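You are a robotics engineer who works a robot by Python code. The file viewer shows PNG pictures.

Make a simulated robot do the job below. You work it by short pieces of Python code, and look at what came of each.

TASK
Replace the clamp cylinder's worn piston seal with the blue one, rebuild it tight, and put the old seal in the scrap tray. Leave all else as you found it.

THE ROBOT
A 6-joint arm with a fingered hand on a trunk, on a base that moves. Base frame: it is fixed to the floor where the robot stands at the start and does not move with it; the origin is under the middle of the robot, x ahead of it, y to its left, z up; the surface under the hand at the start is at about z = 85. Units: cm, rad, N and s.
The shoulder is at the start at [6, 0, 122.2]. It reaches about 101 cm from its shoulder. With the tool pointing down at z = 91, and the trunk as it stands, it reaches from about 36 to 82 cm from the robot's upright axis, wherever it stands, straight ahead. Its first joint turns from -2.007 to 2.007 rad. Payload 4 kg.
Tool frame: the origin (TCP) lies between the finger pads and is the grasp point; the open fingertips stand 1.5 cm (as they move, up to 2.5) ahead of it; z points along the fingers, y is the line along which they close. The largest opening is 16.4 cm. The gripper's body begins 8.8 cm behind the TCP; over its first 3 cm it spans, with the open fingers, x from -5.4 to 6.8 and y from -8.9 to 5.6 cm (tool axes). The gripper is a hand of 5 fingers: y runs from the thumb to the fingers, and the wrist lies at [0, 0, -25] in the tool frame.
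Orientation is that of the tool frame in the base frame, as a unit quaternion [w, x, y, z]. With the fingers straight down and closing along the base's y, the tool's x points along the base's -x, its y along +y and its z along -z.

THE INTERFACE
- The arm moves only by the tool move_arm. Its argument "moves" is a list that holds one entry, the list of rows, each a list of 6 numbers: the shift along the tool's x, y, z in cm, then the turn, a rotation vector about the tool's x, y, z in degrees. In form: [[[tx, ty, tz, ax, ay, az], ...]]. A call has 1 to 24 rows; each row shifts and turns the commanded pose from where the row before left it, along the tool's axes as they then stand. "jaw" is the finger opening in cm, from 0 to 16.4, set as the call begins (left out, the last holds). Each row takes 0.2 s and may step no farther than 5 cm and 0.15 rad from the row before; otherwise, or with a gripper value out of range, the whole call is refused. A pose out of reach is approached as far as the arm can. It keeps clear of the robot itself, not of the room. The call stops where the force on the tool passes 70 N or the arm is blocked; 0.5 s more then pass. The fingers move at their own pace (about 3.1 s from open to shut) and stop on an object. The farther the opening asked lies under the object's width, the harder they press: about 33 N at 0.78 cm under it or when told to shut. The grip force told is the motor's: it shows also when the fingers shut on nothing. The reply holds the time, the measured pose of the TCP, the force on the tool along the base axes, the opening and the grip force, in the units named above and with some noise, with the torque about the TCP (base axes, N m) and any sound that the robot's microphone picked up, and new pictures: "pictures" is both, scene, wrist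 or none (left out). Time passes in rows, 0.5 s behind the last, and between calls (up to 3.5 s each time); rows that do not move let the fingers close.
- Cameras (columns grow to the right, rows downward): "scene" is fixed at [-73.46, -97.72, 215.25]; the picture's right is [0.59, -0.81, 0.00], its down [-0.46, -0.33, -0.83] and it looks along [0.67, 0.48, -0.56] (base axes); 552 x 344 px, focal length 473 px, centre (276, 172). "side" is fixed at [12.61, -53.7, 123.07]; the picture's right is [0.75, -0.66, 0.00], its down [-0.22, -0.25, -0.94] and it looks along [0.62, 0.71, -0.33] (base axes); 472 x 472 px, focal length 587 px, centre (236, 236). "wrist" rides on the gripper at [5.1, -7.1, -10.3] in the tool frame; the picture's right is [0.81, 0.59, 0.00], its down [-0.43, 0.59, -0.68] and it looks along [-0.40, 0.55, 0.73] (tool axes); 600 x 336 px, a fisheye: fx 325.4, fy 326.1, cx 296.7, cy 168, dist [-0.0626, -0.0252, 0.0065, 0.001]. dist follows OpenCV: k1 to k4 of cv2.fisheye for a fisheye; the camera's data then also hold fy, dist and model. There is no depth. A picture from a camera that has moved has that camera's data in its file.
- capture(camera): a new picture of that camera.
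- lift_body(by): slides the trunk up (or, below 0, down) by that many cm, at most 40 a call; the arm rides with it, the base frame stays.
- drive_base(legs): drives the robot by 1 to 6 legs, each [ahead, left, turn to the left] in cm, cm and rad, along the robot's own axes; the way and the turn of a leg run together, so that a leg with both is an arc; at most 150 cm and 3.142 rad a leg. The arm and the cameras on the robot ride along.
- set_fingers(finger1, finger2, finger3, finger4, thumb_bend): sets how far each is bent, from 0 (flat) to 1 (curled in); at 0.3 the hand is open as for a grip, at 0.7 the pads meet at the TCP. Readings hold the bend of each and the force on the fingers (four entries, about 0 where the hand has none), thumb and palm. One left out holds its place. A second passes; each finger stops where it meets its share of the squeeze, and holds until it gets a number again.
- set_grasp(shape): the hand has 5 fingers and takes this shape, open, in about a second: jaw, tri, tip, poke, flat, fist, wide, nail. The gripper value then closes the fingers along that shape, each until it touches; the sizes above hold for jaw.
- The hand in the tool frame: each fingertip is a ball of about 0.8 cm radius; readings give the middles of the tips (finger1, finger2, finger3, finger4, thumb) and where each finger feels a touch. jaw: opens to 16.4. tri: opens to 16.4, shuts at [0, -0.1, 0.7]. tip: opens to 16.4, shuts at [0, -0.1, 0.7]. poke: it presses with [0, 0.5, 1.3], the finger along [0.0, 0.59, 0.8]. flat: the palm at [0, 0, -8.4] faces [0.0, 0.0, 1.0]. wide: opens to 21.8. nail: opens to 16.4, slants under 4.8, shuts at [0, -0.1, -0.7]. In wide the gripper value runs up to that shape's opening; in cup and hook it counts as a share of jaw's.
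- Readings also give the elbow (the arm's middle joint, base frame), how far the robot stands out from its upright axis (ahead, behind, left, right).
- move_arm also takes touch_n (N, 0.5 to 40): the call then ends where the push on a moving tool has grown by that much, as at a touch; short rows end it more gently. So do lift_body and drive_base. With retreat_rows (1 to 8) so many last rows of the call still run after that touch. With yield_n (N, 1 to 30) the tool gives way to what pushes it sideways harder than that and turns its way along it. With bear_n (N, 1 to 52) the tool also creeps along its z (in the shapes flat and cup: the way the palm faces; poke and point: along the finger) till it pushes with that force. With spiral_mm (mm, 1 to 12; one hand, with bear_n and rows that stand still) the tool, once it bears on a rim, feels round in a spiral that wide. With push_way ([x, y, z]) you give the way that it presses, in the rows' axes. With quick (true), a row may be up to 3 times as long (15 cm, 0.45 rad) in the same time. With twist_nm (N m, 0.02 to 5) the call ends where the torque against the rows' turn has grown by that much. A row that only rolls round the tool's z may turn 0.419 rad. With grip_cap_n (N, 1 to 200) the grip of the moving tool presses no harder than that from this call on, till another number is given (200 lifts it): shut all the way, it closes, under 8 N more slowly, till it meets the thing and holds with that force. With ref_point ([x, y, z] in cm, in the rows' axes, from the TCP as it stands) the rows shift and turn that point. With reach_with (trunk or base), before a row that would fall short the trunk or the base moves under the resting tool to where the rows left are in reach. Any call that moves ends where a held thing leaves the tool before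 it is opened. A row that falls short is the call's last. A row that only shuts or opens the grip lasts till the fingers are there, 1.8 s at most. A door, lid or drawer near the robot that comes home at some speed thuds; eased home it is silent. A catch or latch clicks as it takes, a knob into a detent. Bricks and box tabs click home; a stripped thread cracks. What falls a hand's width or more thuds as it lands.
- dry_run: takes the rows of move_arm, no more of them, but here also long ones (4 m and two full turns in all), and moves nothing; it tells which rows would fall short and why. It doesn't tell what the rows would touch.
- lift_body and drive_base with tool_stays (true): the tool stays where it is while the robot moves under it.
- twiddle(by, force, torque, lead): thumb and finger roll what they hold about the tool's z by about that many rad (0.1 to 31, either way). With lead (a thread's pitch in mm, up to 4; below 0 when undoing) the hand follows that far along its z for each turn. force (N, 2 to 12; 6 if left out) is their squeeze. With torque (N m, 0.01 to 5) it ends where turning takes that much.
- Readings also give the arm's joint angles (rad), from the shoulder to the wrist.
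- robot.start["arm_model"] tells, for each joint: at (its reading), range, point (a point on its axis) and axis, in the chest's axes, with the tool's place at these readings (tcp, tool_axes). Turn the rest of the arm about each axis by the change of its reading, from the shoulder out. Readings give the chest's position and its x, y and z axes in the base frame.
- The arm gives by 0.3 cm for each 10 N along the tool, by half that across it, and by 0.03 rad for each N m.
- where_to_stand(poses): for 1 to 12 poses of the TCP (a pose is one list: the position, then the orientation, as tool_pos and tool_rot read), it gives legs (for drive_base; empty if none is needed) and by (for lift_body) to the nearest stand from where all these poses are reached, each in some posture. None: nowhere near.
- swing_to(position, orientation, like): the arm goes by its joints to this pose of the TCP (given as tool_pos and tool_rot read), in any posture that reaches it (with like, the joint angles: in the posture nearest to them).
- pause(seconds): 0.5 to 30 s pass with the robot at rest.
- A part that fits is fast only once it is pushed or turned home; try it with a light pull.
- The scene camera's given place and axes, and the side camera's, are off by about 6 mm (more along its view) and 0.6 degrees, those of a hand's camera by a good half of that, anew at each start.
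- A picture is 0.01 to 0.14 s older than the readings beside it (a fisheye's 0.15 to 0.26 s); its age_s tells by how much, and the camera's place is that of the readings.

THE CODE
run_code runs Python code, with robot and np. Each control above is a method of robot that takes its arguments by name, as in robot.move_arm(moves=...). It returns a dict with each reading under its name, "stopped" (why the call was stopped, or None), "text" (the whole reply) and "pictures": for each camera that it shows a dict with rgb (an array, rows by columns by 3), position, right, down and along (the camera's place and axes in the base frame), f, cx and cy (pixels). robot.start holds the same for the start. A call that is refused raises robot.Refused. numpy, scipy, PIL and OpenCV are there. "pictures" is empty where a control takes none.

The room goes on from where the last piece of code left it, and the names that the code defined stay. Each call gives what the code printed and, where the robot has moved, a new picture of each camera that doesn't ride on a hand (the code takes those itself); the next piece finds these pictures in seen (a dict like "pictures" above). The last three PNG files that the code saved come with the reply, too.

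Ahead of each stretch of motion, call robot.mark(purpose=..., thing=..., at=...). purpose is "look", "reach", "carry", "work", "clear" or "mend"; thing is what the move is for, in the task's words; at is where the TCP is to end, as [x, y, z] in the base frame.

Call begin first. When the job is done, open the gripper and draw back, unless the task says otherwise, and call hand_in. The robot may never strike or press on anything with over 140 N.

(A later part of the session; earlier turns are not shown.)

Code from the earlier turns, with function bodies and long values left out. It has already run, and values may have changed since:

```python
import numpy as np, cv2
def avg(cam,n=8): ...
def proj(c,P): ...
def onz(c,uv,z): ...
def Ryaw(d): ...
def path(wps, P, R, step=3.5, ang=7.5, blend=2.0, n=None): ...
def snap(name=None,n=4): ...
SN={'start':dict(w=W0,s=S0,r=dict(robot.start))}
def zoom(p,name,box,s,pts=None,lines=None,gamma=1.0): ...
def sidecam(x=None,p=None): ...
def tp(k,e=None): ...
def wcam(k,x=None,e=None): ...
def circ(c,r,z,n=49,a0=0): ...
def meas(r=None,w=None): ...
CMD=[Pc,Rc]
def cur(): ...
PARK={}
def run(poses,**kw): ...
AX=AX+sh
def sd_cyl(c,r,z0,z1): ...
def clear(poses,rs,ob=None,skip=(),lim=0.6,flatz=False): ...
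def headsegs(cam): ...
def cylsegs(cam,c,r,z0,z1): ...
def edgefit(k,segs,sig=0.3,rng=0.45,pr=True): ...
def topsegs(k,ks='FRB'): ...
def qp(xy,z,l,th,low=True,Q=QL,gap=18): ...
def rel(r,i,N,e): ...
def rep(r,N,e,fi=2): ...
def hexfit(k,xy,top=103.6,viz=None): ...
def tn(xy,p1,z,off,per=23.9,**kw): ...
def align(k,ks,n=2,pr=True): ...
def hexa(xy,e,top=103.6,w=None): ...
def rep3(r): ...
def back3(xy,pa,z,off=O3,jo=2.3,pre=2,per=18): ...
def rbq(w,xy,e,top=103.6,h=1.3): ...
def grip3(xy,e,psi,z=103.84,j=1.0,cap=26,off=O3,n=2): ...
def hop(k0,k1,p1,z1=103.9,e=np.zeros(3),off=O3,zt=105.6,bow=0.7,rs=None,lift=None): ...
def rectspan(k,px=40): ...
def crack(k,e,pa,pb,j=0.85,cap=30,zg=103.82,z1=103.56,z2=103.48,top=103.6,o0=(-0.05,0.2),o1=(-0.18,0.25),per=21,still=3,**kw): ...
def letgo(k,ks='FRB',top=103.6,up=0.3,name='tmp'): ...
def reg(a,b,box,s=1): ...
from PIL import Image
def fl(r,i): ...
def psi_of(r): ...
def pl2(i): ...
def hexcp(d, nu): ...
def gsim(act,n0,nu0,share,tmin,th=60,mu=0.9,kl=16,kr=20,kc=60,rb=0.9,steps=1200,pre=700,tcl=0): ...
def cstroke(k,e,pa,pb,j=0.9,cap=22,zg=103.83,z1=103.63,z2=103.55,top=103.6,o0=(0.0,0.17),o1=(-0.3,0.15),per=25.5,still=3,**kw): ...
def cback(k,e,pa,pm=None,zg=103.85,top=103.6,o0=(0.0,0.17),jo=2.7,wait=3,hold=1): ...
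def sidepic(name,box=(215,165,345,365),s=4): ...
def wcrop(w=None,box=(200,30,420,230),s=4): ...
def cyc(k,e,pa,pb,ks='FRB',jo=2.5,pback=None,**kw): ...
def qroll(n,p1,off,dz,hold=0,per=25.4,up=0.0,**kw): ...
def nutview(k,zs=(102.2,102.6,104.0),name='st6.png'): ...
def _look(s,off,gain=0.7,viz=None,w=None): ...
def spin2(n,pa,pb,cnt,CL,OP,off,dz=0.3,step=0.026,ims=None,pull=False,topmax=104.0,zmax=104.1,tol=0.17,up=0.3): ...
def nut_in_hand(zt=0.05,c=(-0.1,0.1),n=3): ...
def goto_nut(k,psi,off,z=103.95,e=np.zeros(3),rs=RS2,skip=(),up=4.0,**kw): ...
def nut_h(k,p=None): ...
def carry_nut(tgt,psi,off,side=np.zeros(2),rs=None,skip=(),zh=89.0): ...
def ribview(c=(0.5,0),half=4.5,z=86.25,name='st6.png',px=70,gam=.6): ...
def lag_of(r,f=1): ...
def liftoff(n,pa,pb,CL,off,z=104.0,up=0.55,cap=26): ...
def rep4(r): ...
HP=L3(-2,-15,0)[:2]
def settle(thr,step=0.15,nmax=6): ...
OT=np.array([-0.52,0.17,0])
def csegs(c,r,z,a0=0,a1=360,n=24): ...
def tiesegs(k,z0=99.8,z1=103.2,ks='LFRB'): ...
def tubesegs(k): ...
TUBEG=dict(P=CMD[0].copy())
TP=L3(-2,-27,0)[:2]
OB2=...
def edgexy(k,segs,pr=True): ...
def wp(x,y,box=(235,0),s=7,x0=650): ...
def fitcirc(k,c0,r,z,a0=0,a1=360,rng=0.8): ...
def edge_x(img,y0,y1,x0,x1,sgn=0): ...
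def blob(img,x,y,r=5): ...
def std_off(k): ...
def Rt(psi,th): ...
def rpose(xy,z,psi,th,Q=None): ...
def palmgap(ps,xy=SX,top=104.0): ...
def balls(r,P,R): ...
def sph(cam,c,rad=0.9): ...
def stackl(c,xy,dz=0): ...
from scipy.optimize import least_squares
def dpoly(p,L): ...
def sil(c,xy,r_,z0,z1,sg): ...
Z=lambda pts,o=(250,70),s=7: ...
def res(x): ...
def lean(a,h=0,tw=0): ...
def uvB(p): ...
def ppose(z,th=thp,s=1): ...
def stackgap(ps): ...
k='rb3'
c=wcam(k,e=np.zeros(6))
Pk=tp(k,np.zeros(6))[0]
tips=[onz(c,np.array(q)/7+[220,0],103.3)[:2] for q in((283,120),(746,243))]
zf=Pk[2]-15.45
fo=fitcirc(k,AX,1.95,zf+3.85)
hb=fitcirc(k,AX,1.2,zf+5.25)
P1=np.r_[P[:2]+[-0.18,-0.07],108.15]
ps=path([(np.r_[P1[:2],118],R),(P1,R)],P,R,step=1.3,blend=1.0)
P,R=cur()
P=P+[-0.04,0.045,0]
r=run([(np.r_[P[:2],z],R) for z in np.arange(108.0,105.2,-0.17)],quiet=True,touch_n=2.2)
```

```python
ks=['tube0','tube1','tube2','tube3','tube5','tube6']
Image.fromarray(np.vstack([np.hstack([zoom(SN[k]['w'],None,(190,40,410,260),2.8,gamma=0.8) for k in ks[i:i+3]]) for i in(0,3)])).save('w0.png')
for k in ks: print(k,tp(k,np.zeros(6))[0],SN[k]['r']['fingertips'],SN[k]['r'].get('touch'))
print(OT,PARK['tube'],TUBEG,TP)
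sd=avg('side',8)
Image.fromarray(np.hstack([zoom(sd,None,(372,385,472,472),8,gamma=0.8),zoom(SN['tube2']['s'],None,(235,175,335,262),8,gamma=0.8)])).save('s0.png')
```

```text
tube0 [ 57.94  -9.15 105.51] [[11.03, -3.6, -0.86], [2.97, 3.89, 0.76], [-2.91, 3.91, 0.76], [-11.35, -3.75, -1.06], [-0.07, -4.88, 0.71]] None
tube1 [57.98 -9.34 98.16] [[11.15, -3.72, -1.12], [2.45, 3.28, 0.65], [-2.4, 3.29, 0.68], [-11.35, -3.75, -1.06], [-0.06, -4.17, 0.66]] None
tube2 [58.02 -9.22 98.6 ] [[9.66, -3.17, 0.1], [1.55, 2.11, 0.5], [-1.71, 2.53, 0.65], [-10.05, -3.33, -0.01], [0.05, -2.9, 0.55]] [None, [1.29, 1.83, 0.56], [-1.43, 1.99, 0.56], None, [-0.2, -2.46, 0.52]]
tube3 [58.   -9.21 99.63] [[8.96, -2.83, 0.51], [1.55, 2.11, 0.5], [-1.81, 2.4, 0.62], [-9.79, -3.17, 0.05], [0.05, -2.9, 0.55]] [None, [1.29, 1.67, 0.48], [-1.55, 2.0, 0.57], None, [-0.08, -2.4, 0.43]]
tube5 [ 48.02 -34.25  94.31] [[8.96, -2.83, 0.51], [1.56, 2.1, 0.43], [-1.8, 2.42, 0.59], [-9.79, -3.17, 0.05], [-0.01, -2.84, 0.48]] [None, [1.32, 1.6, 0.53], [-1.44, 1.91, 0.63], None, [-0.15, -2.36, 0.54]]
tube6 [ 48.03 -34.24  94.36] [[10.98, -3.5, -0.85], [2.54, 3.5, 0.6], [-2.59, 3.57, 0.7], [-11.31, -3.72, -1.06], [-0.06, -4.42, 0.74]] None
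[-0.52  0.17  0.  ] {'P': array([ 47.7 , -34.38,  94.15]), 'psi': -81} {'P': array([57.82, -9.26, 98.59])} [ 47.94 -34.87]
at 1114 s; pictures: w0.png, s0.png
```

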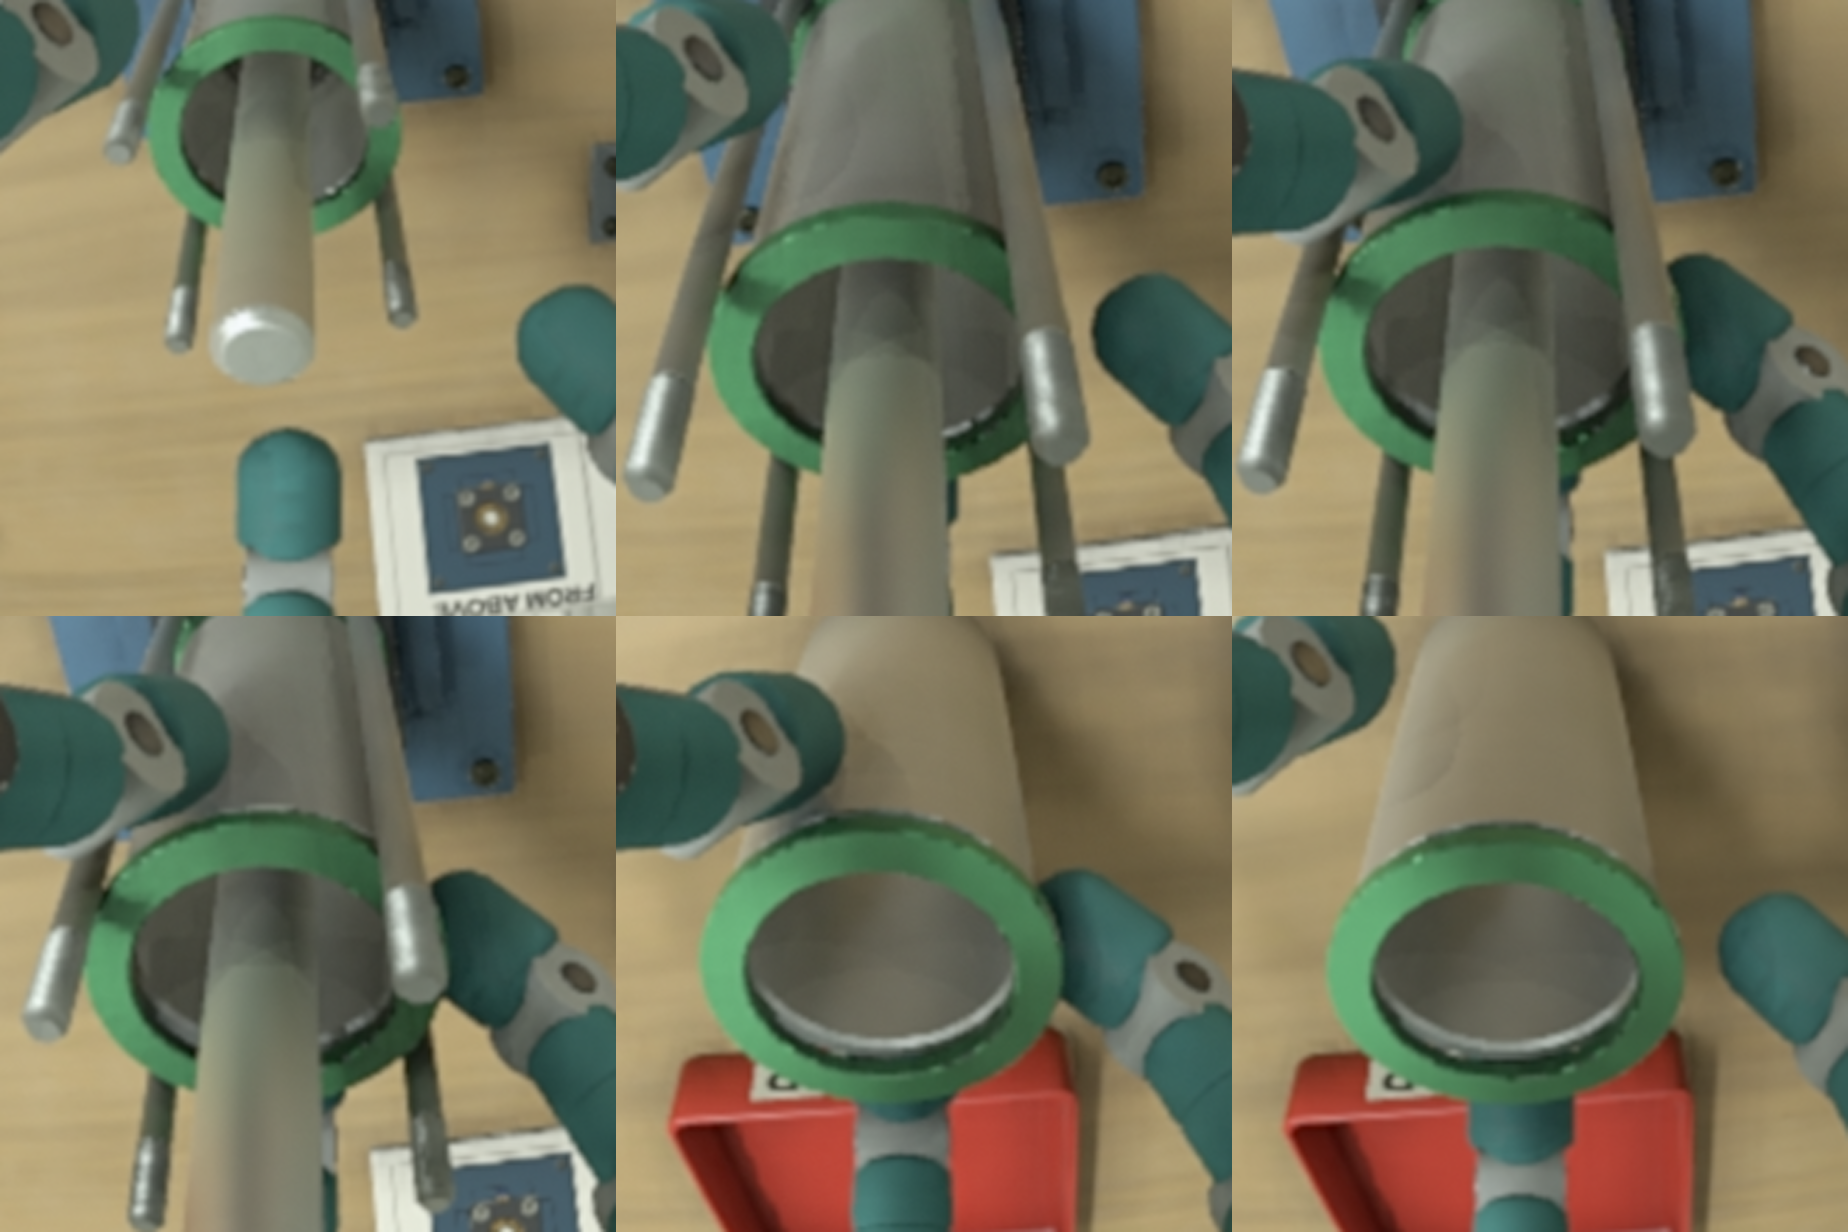

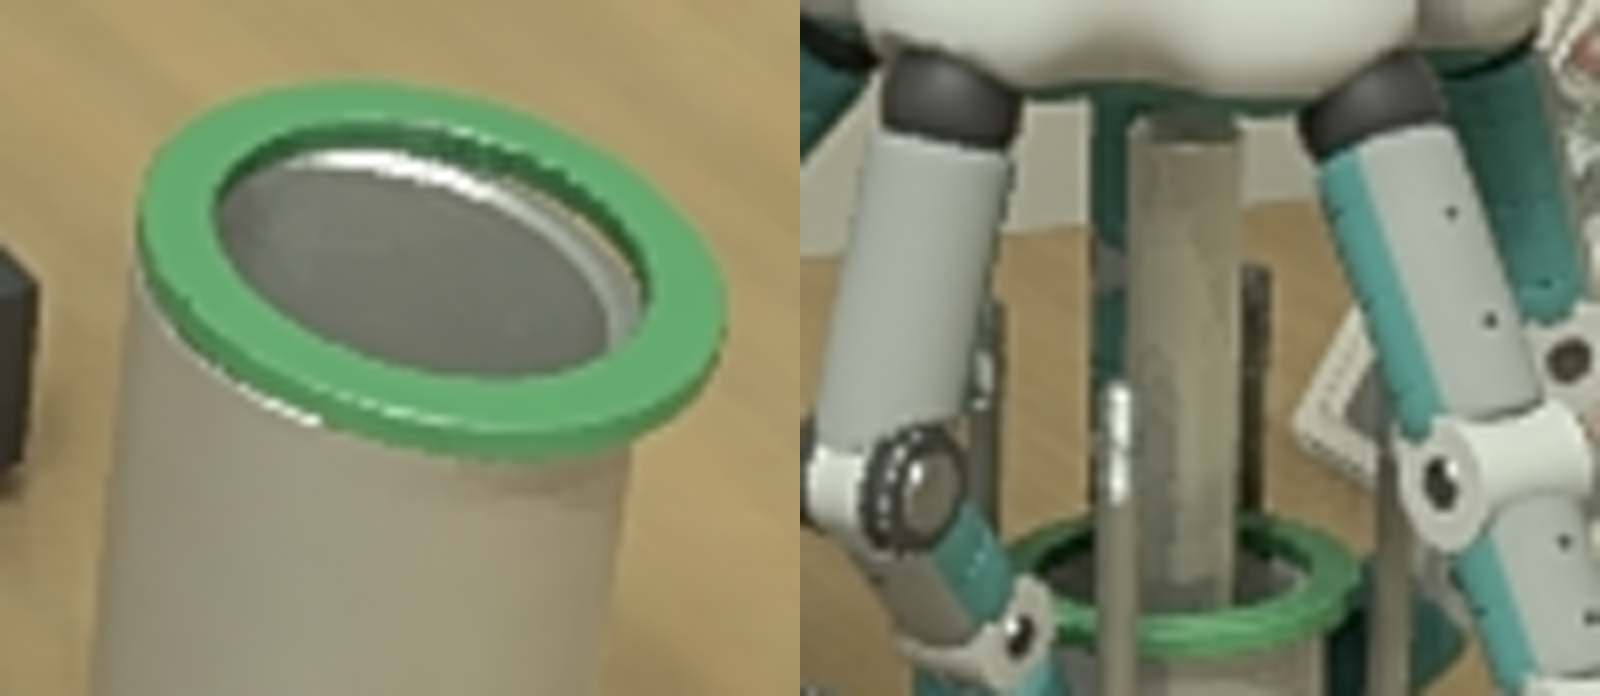

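```python
P,R=cur()
robot.mark(purpose='clear',thing='piston rod',at=[float(P[0]),float(P[1]),109.0])
r=run([(P,R)]*3,quiet=True,jaw=3.0); rep4(r)
R1=Ryaw(-81); P1=np.r_[TP+[0.1,0.15],98.3]
ps=path([(P+[0,0,3.6],R),(np.r_[53,-22,108],Ryaw(-88)),(P1+[0.4,1,3.5],R1),(P1,R1)],P,R,step=3.0,blend=1.5)
OB7={k:OB2[k] for k in('rod','table','tL','tF','tR','tB')}; OB7['tubeP']=sd_cyl(TP,2.7,85,95.7); OB7['headP']=sd_cyl(HP[:2],4.2,85,89)
print(len(ps)); m=clear(ps[1:],[11.7,4.3,4.3,11.7,4.3],ob=OB7,lim=2); assert m>0.3
robot.mark(purpose='reach',thing='upper O-ring on the tube',at=[float(TP[0]),float(TP[1]),96.1])
r=run(ps,quiet=True,jaw=7.0); rep4(r); print(CMD[0],meas()[0])
snap('tb0',n=8); k='tb0'; c=wcam(k,e=np.zeros(6))
ro=fitcirc(k,TP,2.62,95.6); ri=fitcirc(k,TP,1.95,95.65); tb=fitcirc(k,TP,2.28,85.3,90,200); print(ro,ri,tb,tp(k)[0])
zoom(SN[k]['w'],'w0.png',(200,0,400,220),7,lines=[proj(c,circ(ro,2.62,95.6)),proj(c,circ(TP,2.28,95.3)),proj(c,circ(TP,2.28,85.25))],gamma=0.8)
zoom(SN[k]['s'],'s0.png',(352,340,472,472),8,gamma=0.8)
```

```text
t 1115.5 P [58.06, -9.9, 105.27] w 3.02 F [-0.1, 0.4, -0.5] mF [0.34, -0.01, -0.34] M [0.0, 0.03, 0.03] ff [0.0, 0.1, 0.1, 0.1, 0.0] tips [[1.42, 1.89, 0.62], [-1.38, 1.96, 0.72], [-0.01, -2.28, 0.55]]  
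13
{'rod': (1.39, '2.3', 1), 'tubeP': (1.41, 'T.3', 11)}
t 1119.5 P [47.9, -34.65, 98.21] w 7.02 F [0.7, -1.3, -0.1] mF None M [-0.01, -0.01, 0.02] ff [0.0, 0.0, 0.0, 0.0, 0.0] tips [[2.51, 3.51, 0.57], [-2.47, 3.5, 0.74], [-0.03, -4.3, 0.69]]  
[ 48.04 -34.72  98.3 ] [ 48.05 -34.58  98.27]
[ 48.21 -34.61] [ 48.07 -34.65] [ 48.02 -34.48] [ 48.05 -34.58  98.27]
at 1120 s; pictures: scene, side, w0.png, s0.png
```

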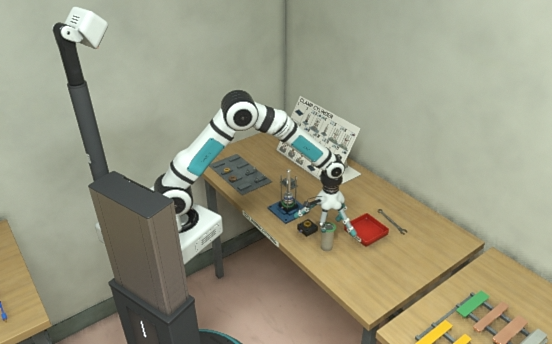

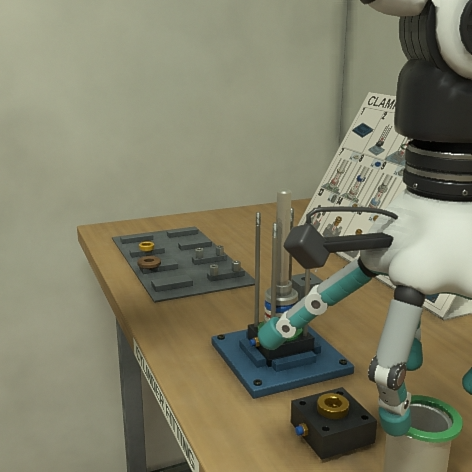

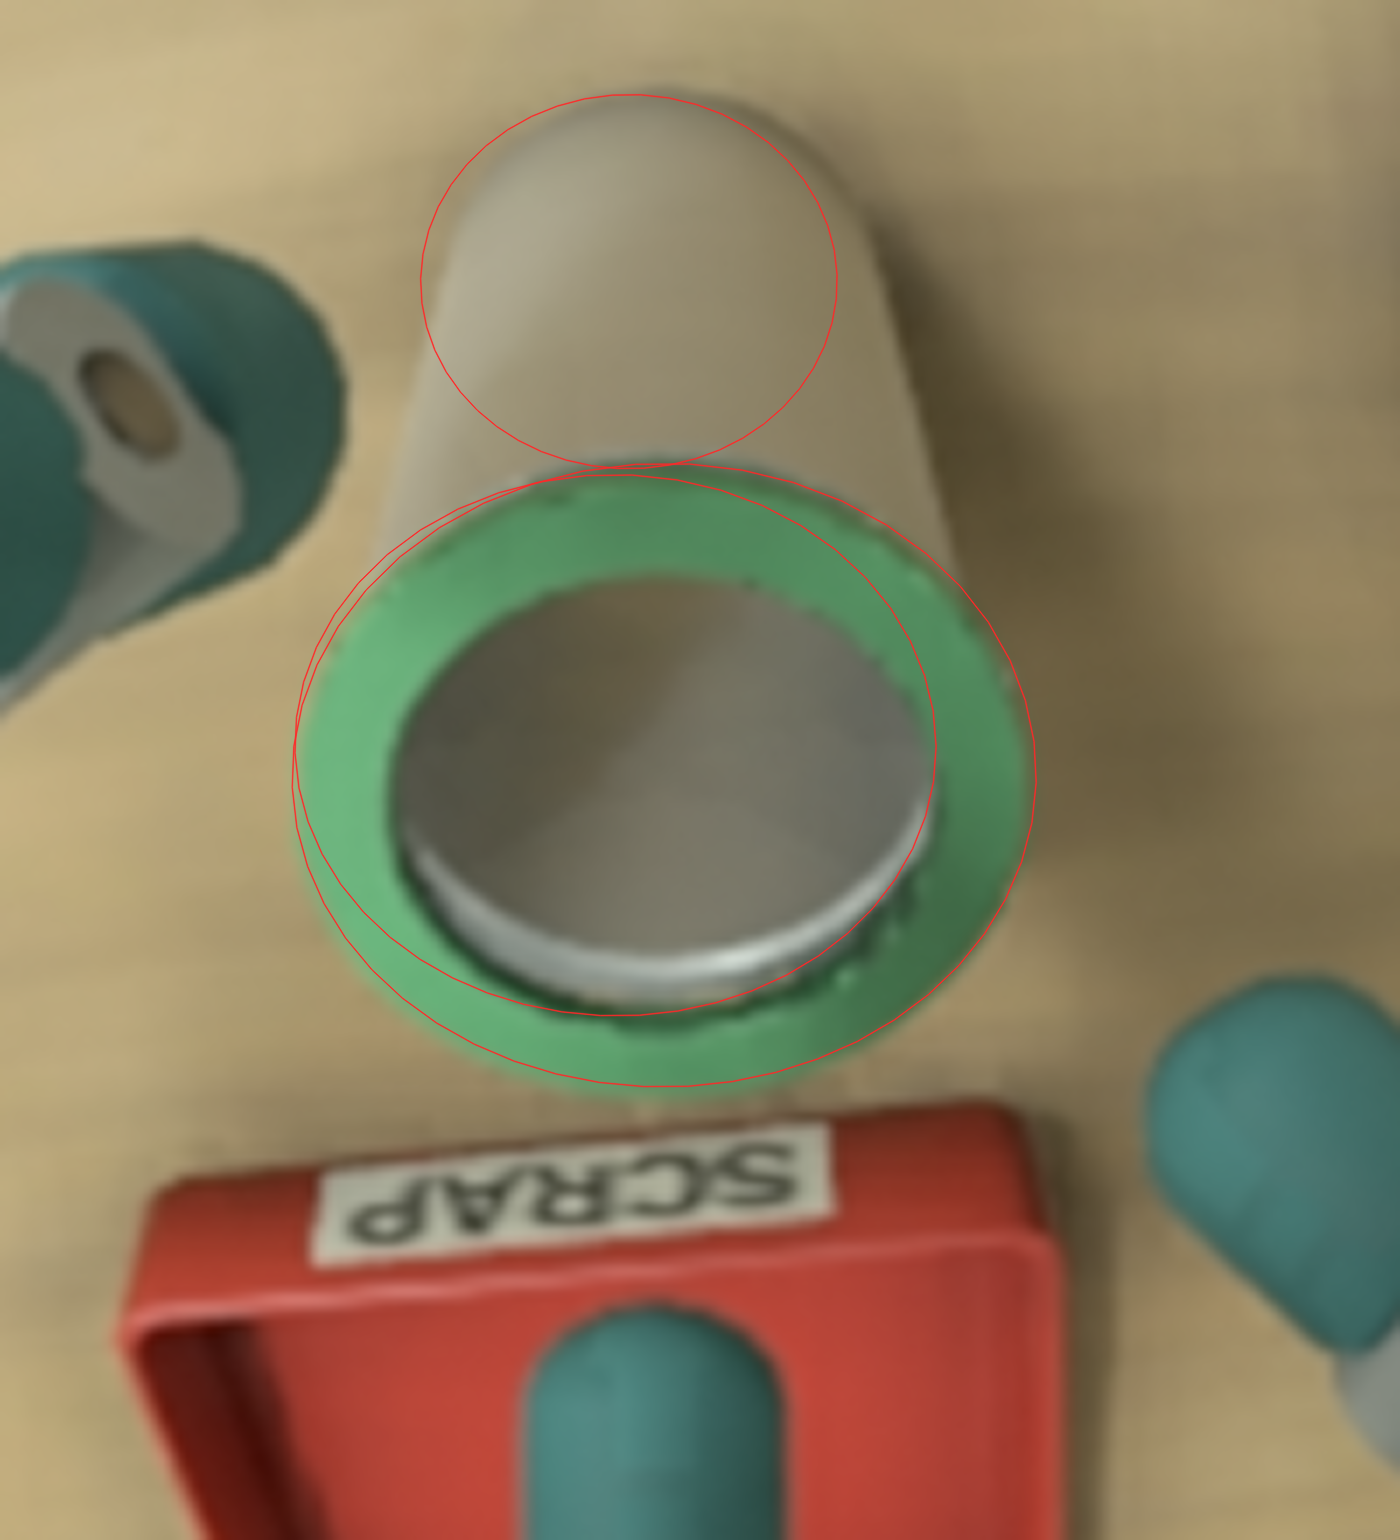

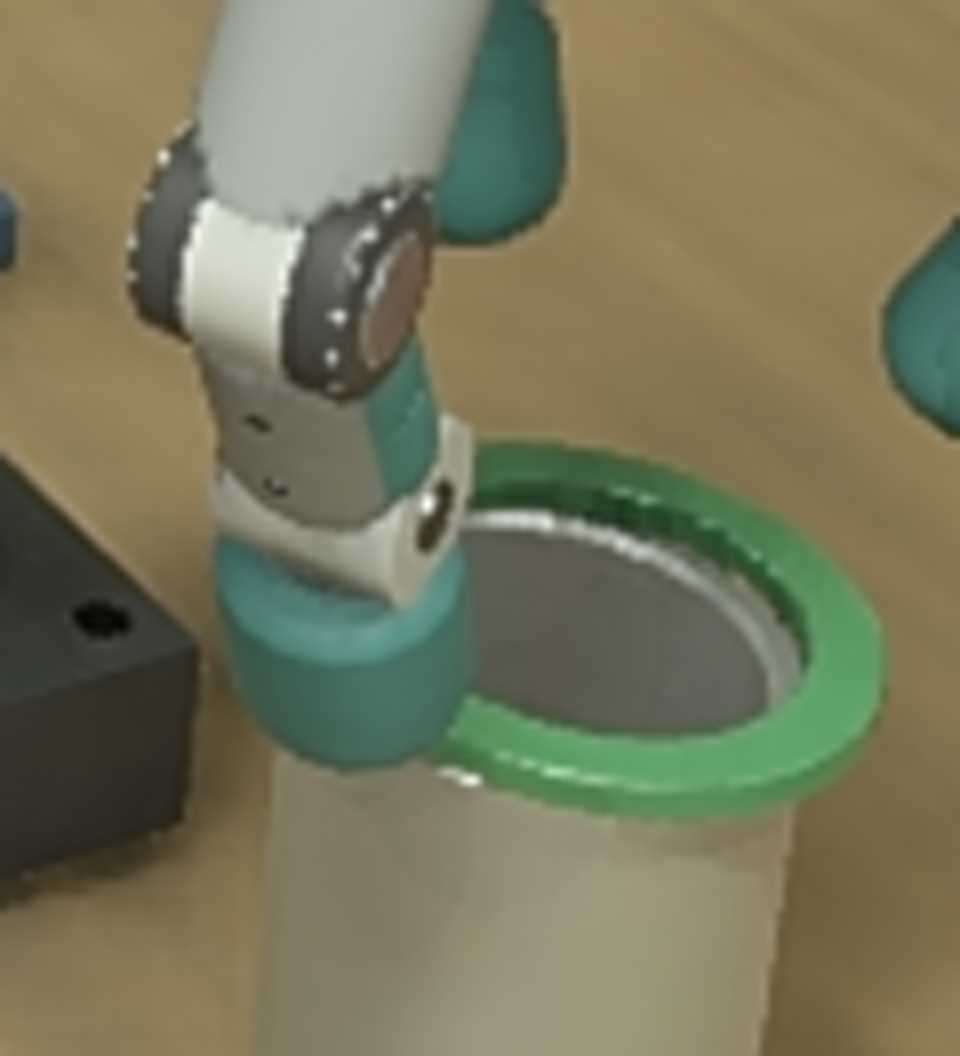

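```python
P,R=cur(); PT0=np.r_[P[:2]+[-0.02,0.06],95.88]
robot.mark(purpose='work',thing='upper O-ring (centre it on the tube)',at=[float(x) for x in PT0])
r=run(path([(PT0,R)],P,R,n=3),quiet=True,jaw=6.5); rep4(r)
r=run([(PT0,R)]*3,quiet=True,jaw=5.4); rep4(r); print(meas()[0])
snap('tb1',n=8); k='tb1'
zoom(SN[k]['w'],'w0.png',(200,20,400,240),7,gamma=0.8)
zoom(SN[k]['s'],'s0.png',(352,360,472,472),8,gamma=0.8)
```

```text
t 1120.6 P [47.9, -34.65, 95.82] w 6.65 F [0.2, -0.1, -0.8] mF None M [0.01, -0.04, -0.02] ff [0.1, 0.0, 0.0, 0.0, 0.0] tips [[2.33, 3.33, 0.55], [-2.44, 3.29, 0.63], [-0.07, -4.06, 0.64]]  
t 1122.3 P [47.92, -34.64, 95.82] w 5.25 F [-0.2, -1.2, 0.0] mF [0.1, -0.12, -0.23] M [-0.02, -0.01, 0.02] ff [0.0, 1.3, 1.3, 0.0, 1.8] tips [[2.0, 2.76, 0.69], [-1.93, 2.64, 0.52], [0.06, -3.32, 0.59]]  
[ 47.93 -34.54  95.78]
at 1122 s; pictures: scene, side, w0.png, s0.png
```

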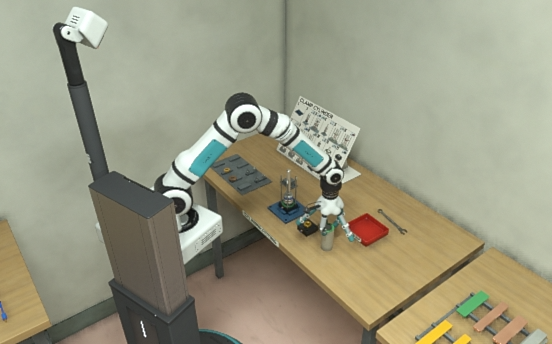

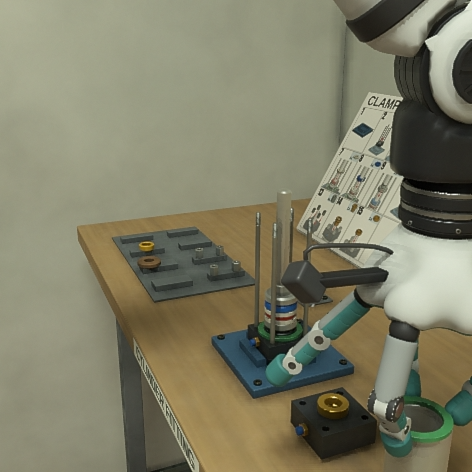

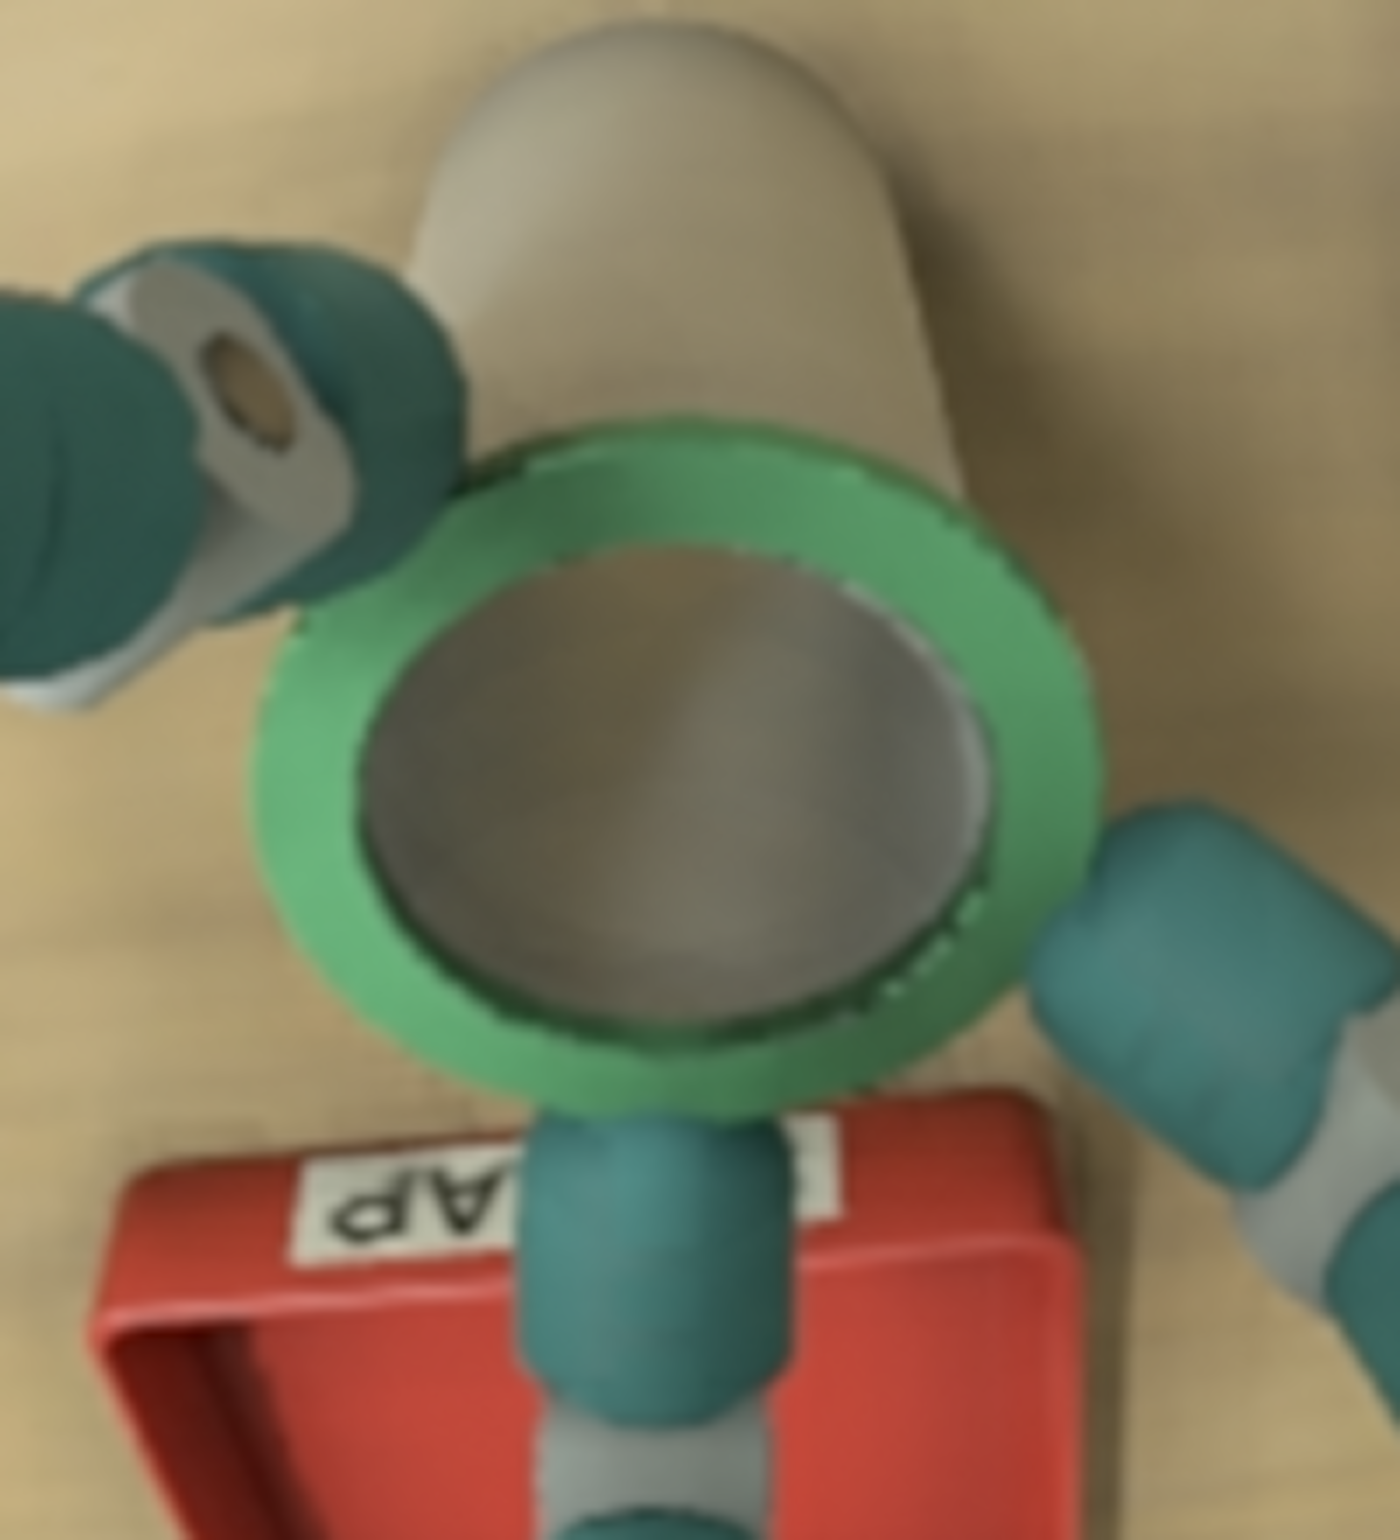

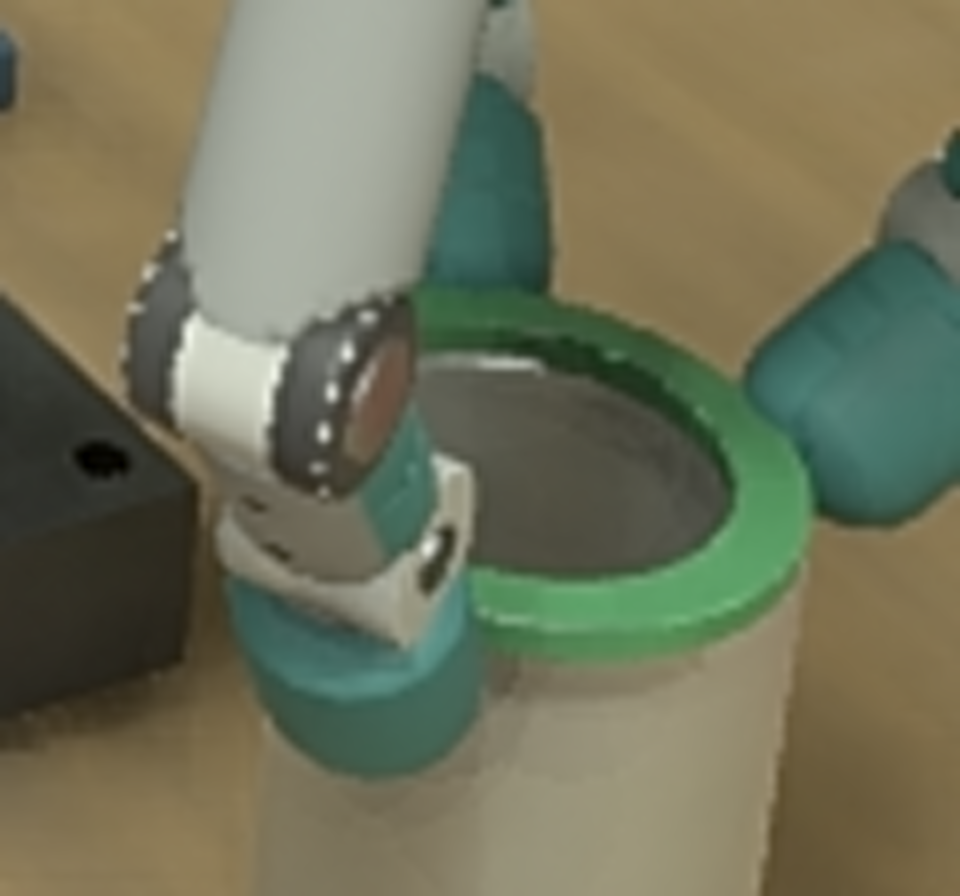

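```python
def fit_edges(c,obs,x0):
    def res(x):
        out=[]
        for (t,*a),pts in obs:
            for p in pts:
                if t=='c': out.append(dpoly(p,proj(c,circ(x[:2],a[0],a[1],200))))
                else: out.append(min((dpoly(p,sil(c,x[:2],a[0],a[1],a[2],sg)) for sg in(1,-1)),key=abs))
        return np.r_[out,(x-x0)*0.3]
    s=least_squares(res,np.array(x0,float)); return s.x,np.round(res(s.x)[:-2],1)
k='tb1'; c=wcam(k,e=np.zeros(6)); Zw=lambda p:Z(p,(200,20),7)
ring,rr=fit_edges(c,[(('c',2.62,95.3),Zw([(250,780),(1105,760),(300,930),(1030,950),(450,1075),(900,1075)])),(('c',2.62,95.13),Zw([(680,414),(850,445),(540,437)])),(('c',1.95,95.45),Zw([(680,543),(358,790),(1000,790),(680,1053)]))],TP)
tube,rt=fit_edges(c,[(('s',2.28,85.2,95.1),Zw([(965,490),(930,350),(890,200),(410,265),(430,200)])),(('c',2.28,85.22),Zw([(660,20),(540,55),(780,58)]))],TP)
print('wrist ring',ring,rr,'tube',tube,rt,'off',ring-tube,tp(k)[0])
cs=sidecam(p=SN[k]['s']); 
for kk,org in (('tb0',(352,340)),('tb1',(352,360))):
    pass
L=[proj(cs,circ(tube,2.62,95.3)),sil(cs,tube,2.28,88,95.1,1),sil(cs,tube,2.28,88,95.1,-1)]
a=zoom(SN['tb1']['s'],None,(380,385,472,460),10,lines=L,gamma=0.8); b_=zoom(SN['tb0']['s'],None,(380,385,472,460),10,lines=L,gamma=0.8)
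Image.fromarray(np.hstack([a,b_])).save('s0.png')
zoom(SN[k]['w'],'w0.png',(220,10,380,200),7,lines=[proj(c,circ(tube,2.62,95.3)),proj(c,circ(tube,1.97,95.0)),proj(c,circ(tube,2.28,85.2)),sil(c,tube,2.28,85.2,95.1,1),sil(c,tube,2.28,85.2,95.1,-1)],gamma=0.8)
```

```text
wrist ring [ 47.82 -34.36] [ 0.5  0.6 -0.1 -1.   1.5  1.5  0.3  0.1 -0.2  0.5  0.1  0.5 -0.8] tube [ 48.02 -34.55] [-0.6 -0.5 -0.3  1.   0.4  0.2 -0.4 -0.8] off [-0.2   0.19] [ 47.93 -34.54  95.78]
at 1122 s; pictures: s0.png, w0.png
```

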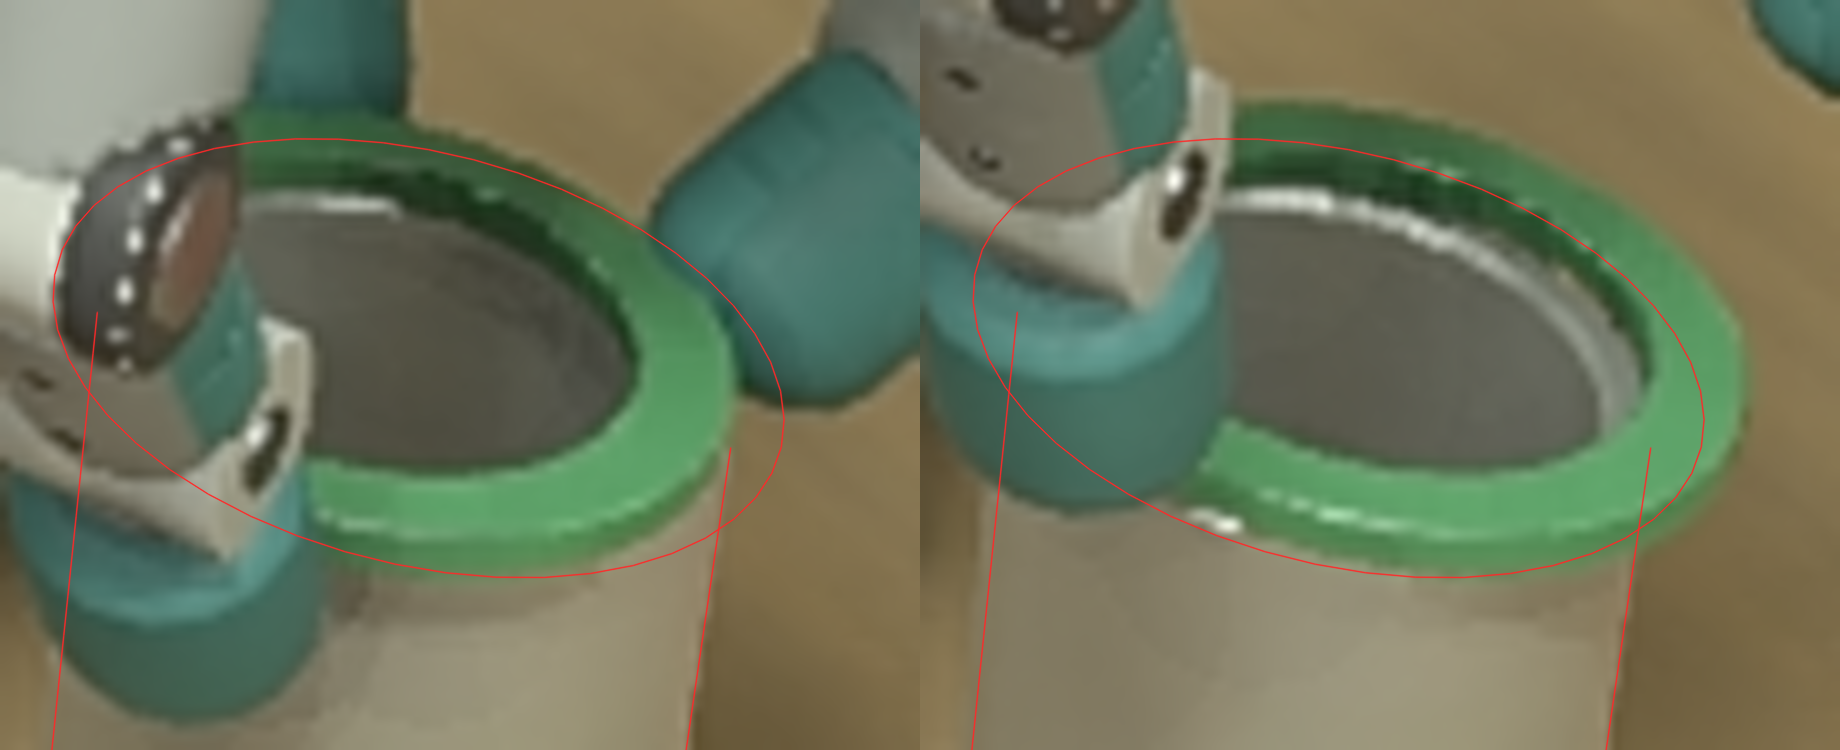

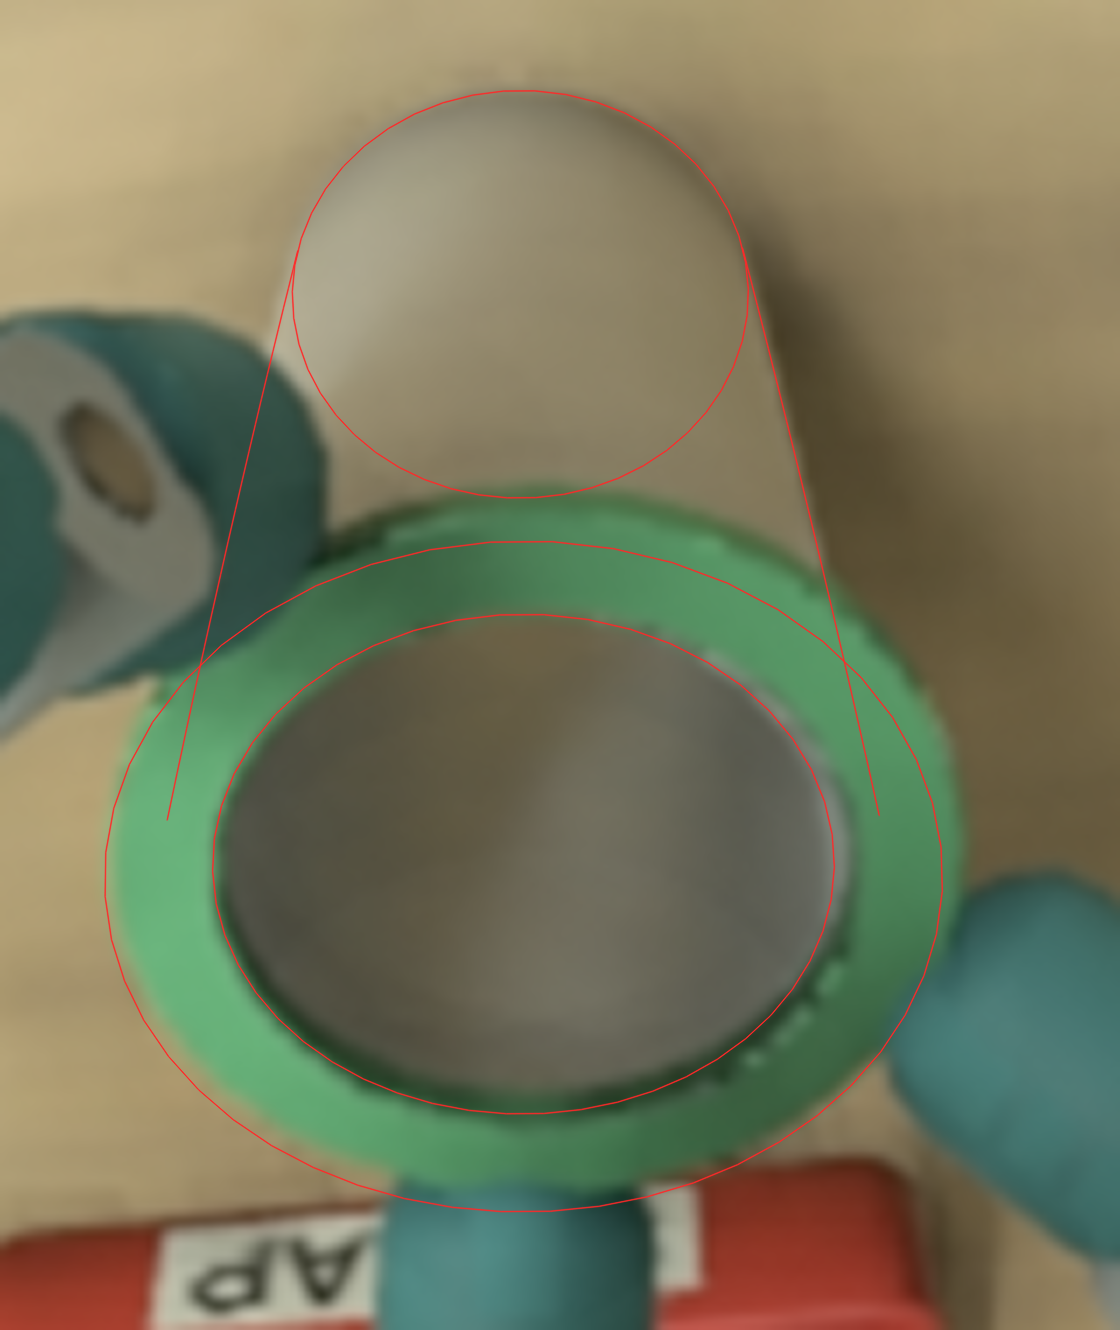

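```python
P,R=cur(); d=np.array([0.23,-0.24,0]); 
r=run([(P+d*0.15+[0,0,0.1],R),(P+d*0.55+[0,0,0.13],R),(P+d*0.9+[0,0,0.1],R),(P+d+[0,0,0.04],R),(P+d+[0,0,0.04],R)],quiet=True); rep4(r); print(meas()[0])
snap('tb2',n=8); k='tb2'; c=wcam(k,e=np.zeros(6))
a=zoom(SN['tb2']['s'],'s0.png',(380,385,472,460),10,lines=L,gamma=0.8)
zoom(SN[k]['w'],'w0.png',(220,10,380,200),7,gamma=0.8)
```

```text
t 1123.8 P [48.28, -34.9, 95.98] w 5.11 F [-1.1, -0.6, 0.1] mF None M [0.01, 0.02, 0.02] ff [0.0, 0.7, 0.6, 0.0, 1.0] tips [[2.0, 2.76, 0.69], [-1.89, 2.57, 0.7], [0.06, -3.32, 0.59]]  
[ 48.26 -34.83  95.95]
at 1124 s; pictures: scene, side, s0.png, w0.png
```

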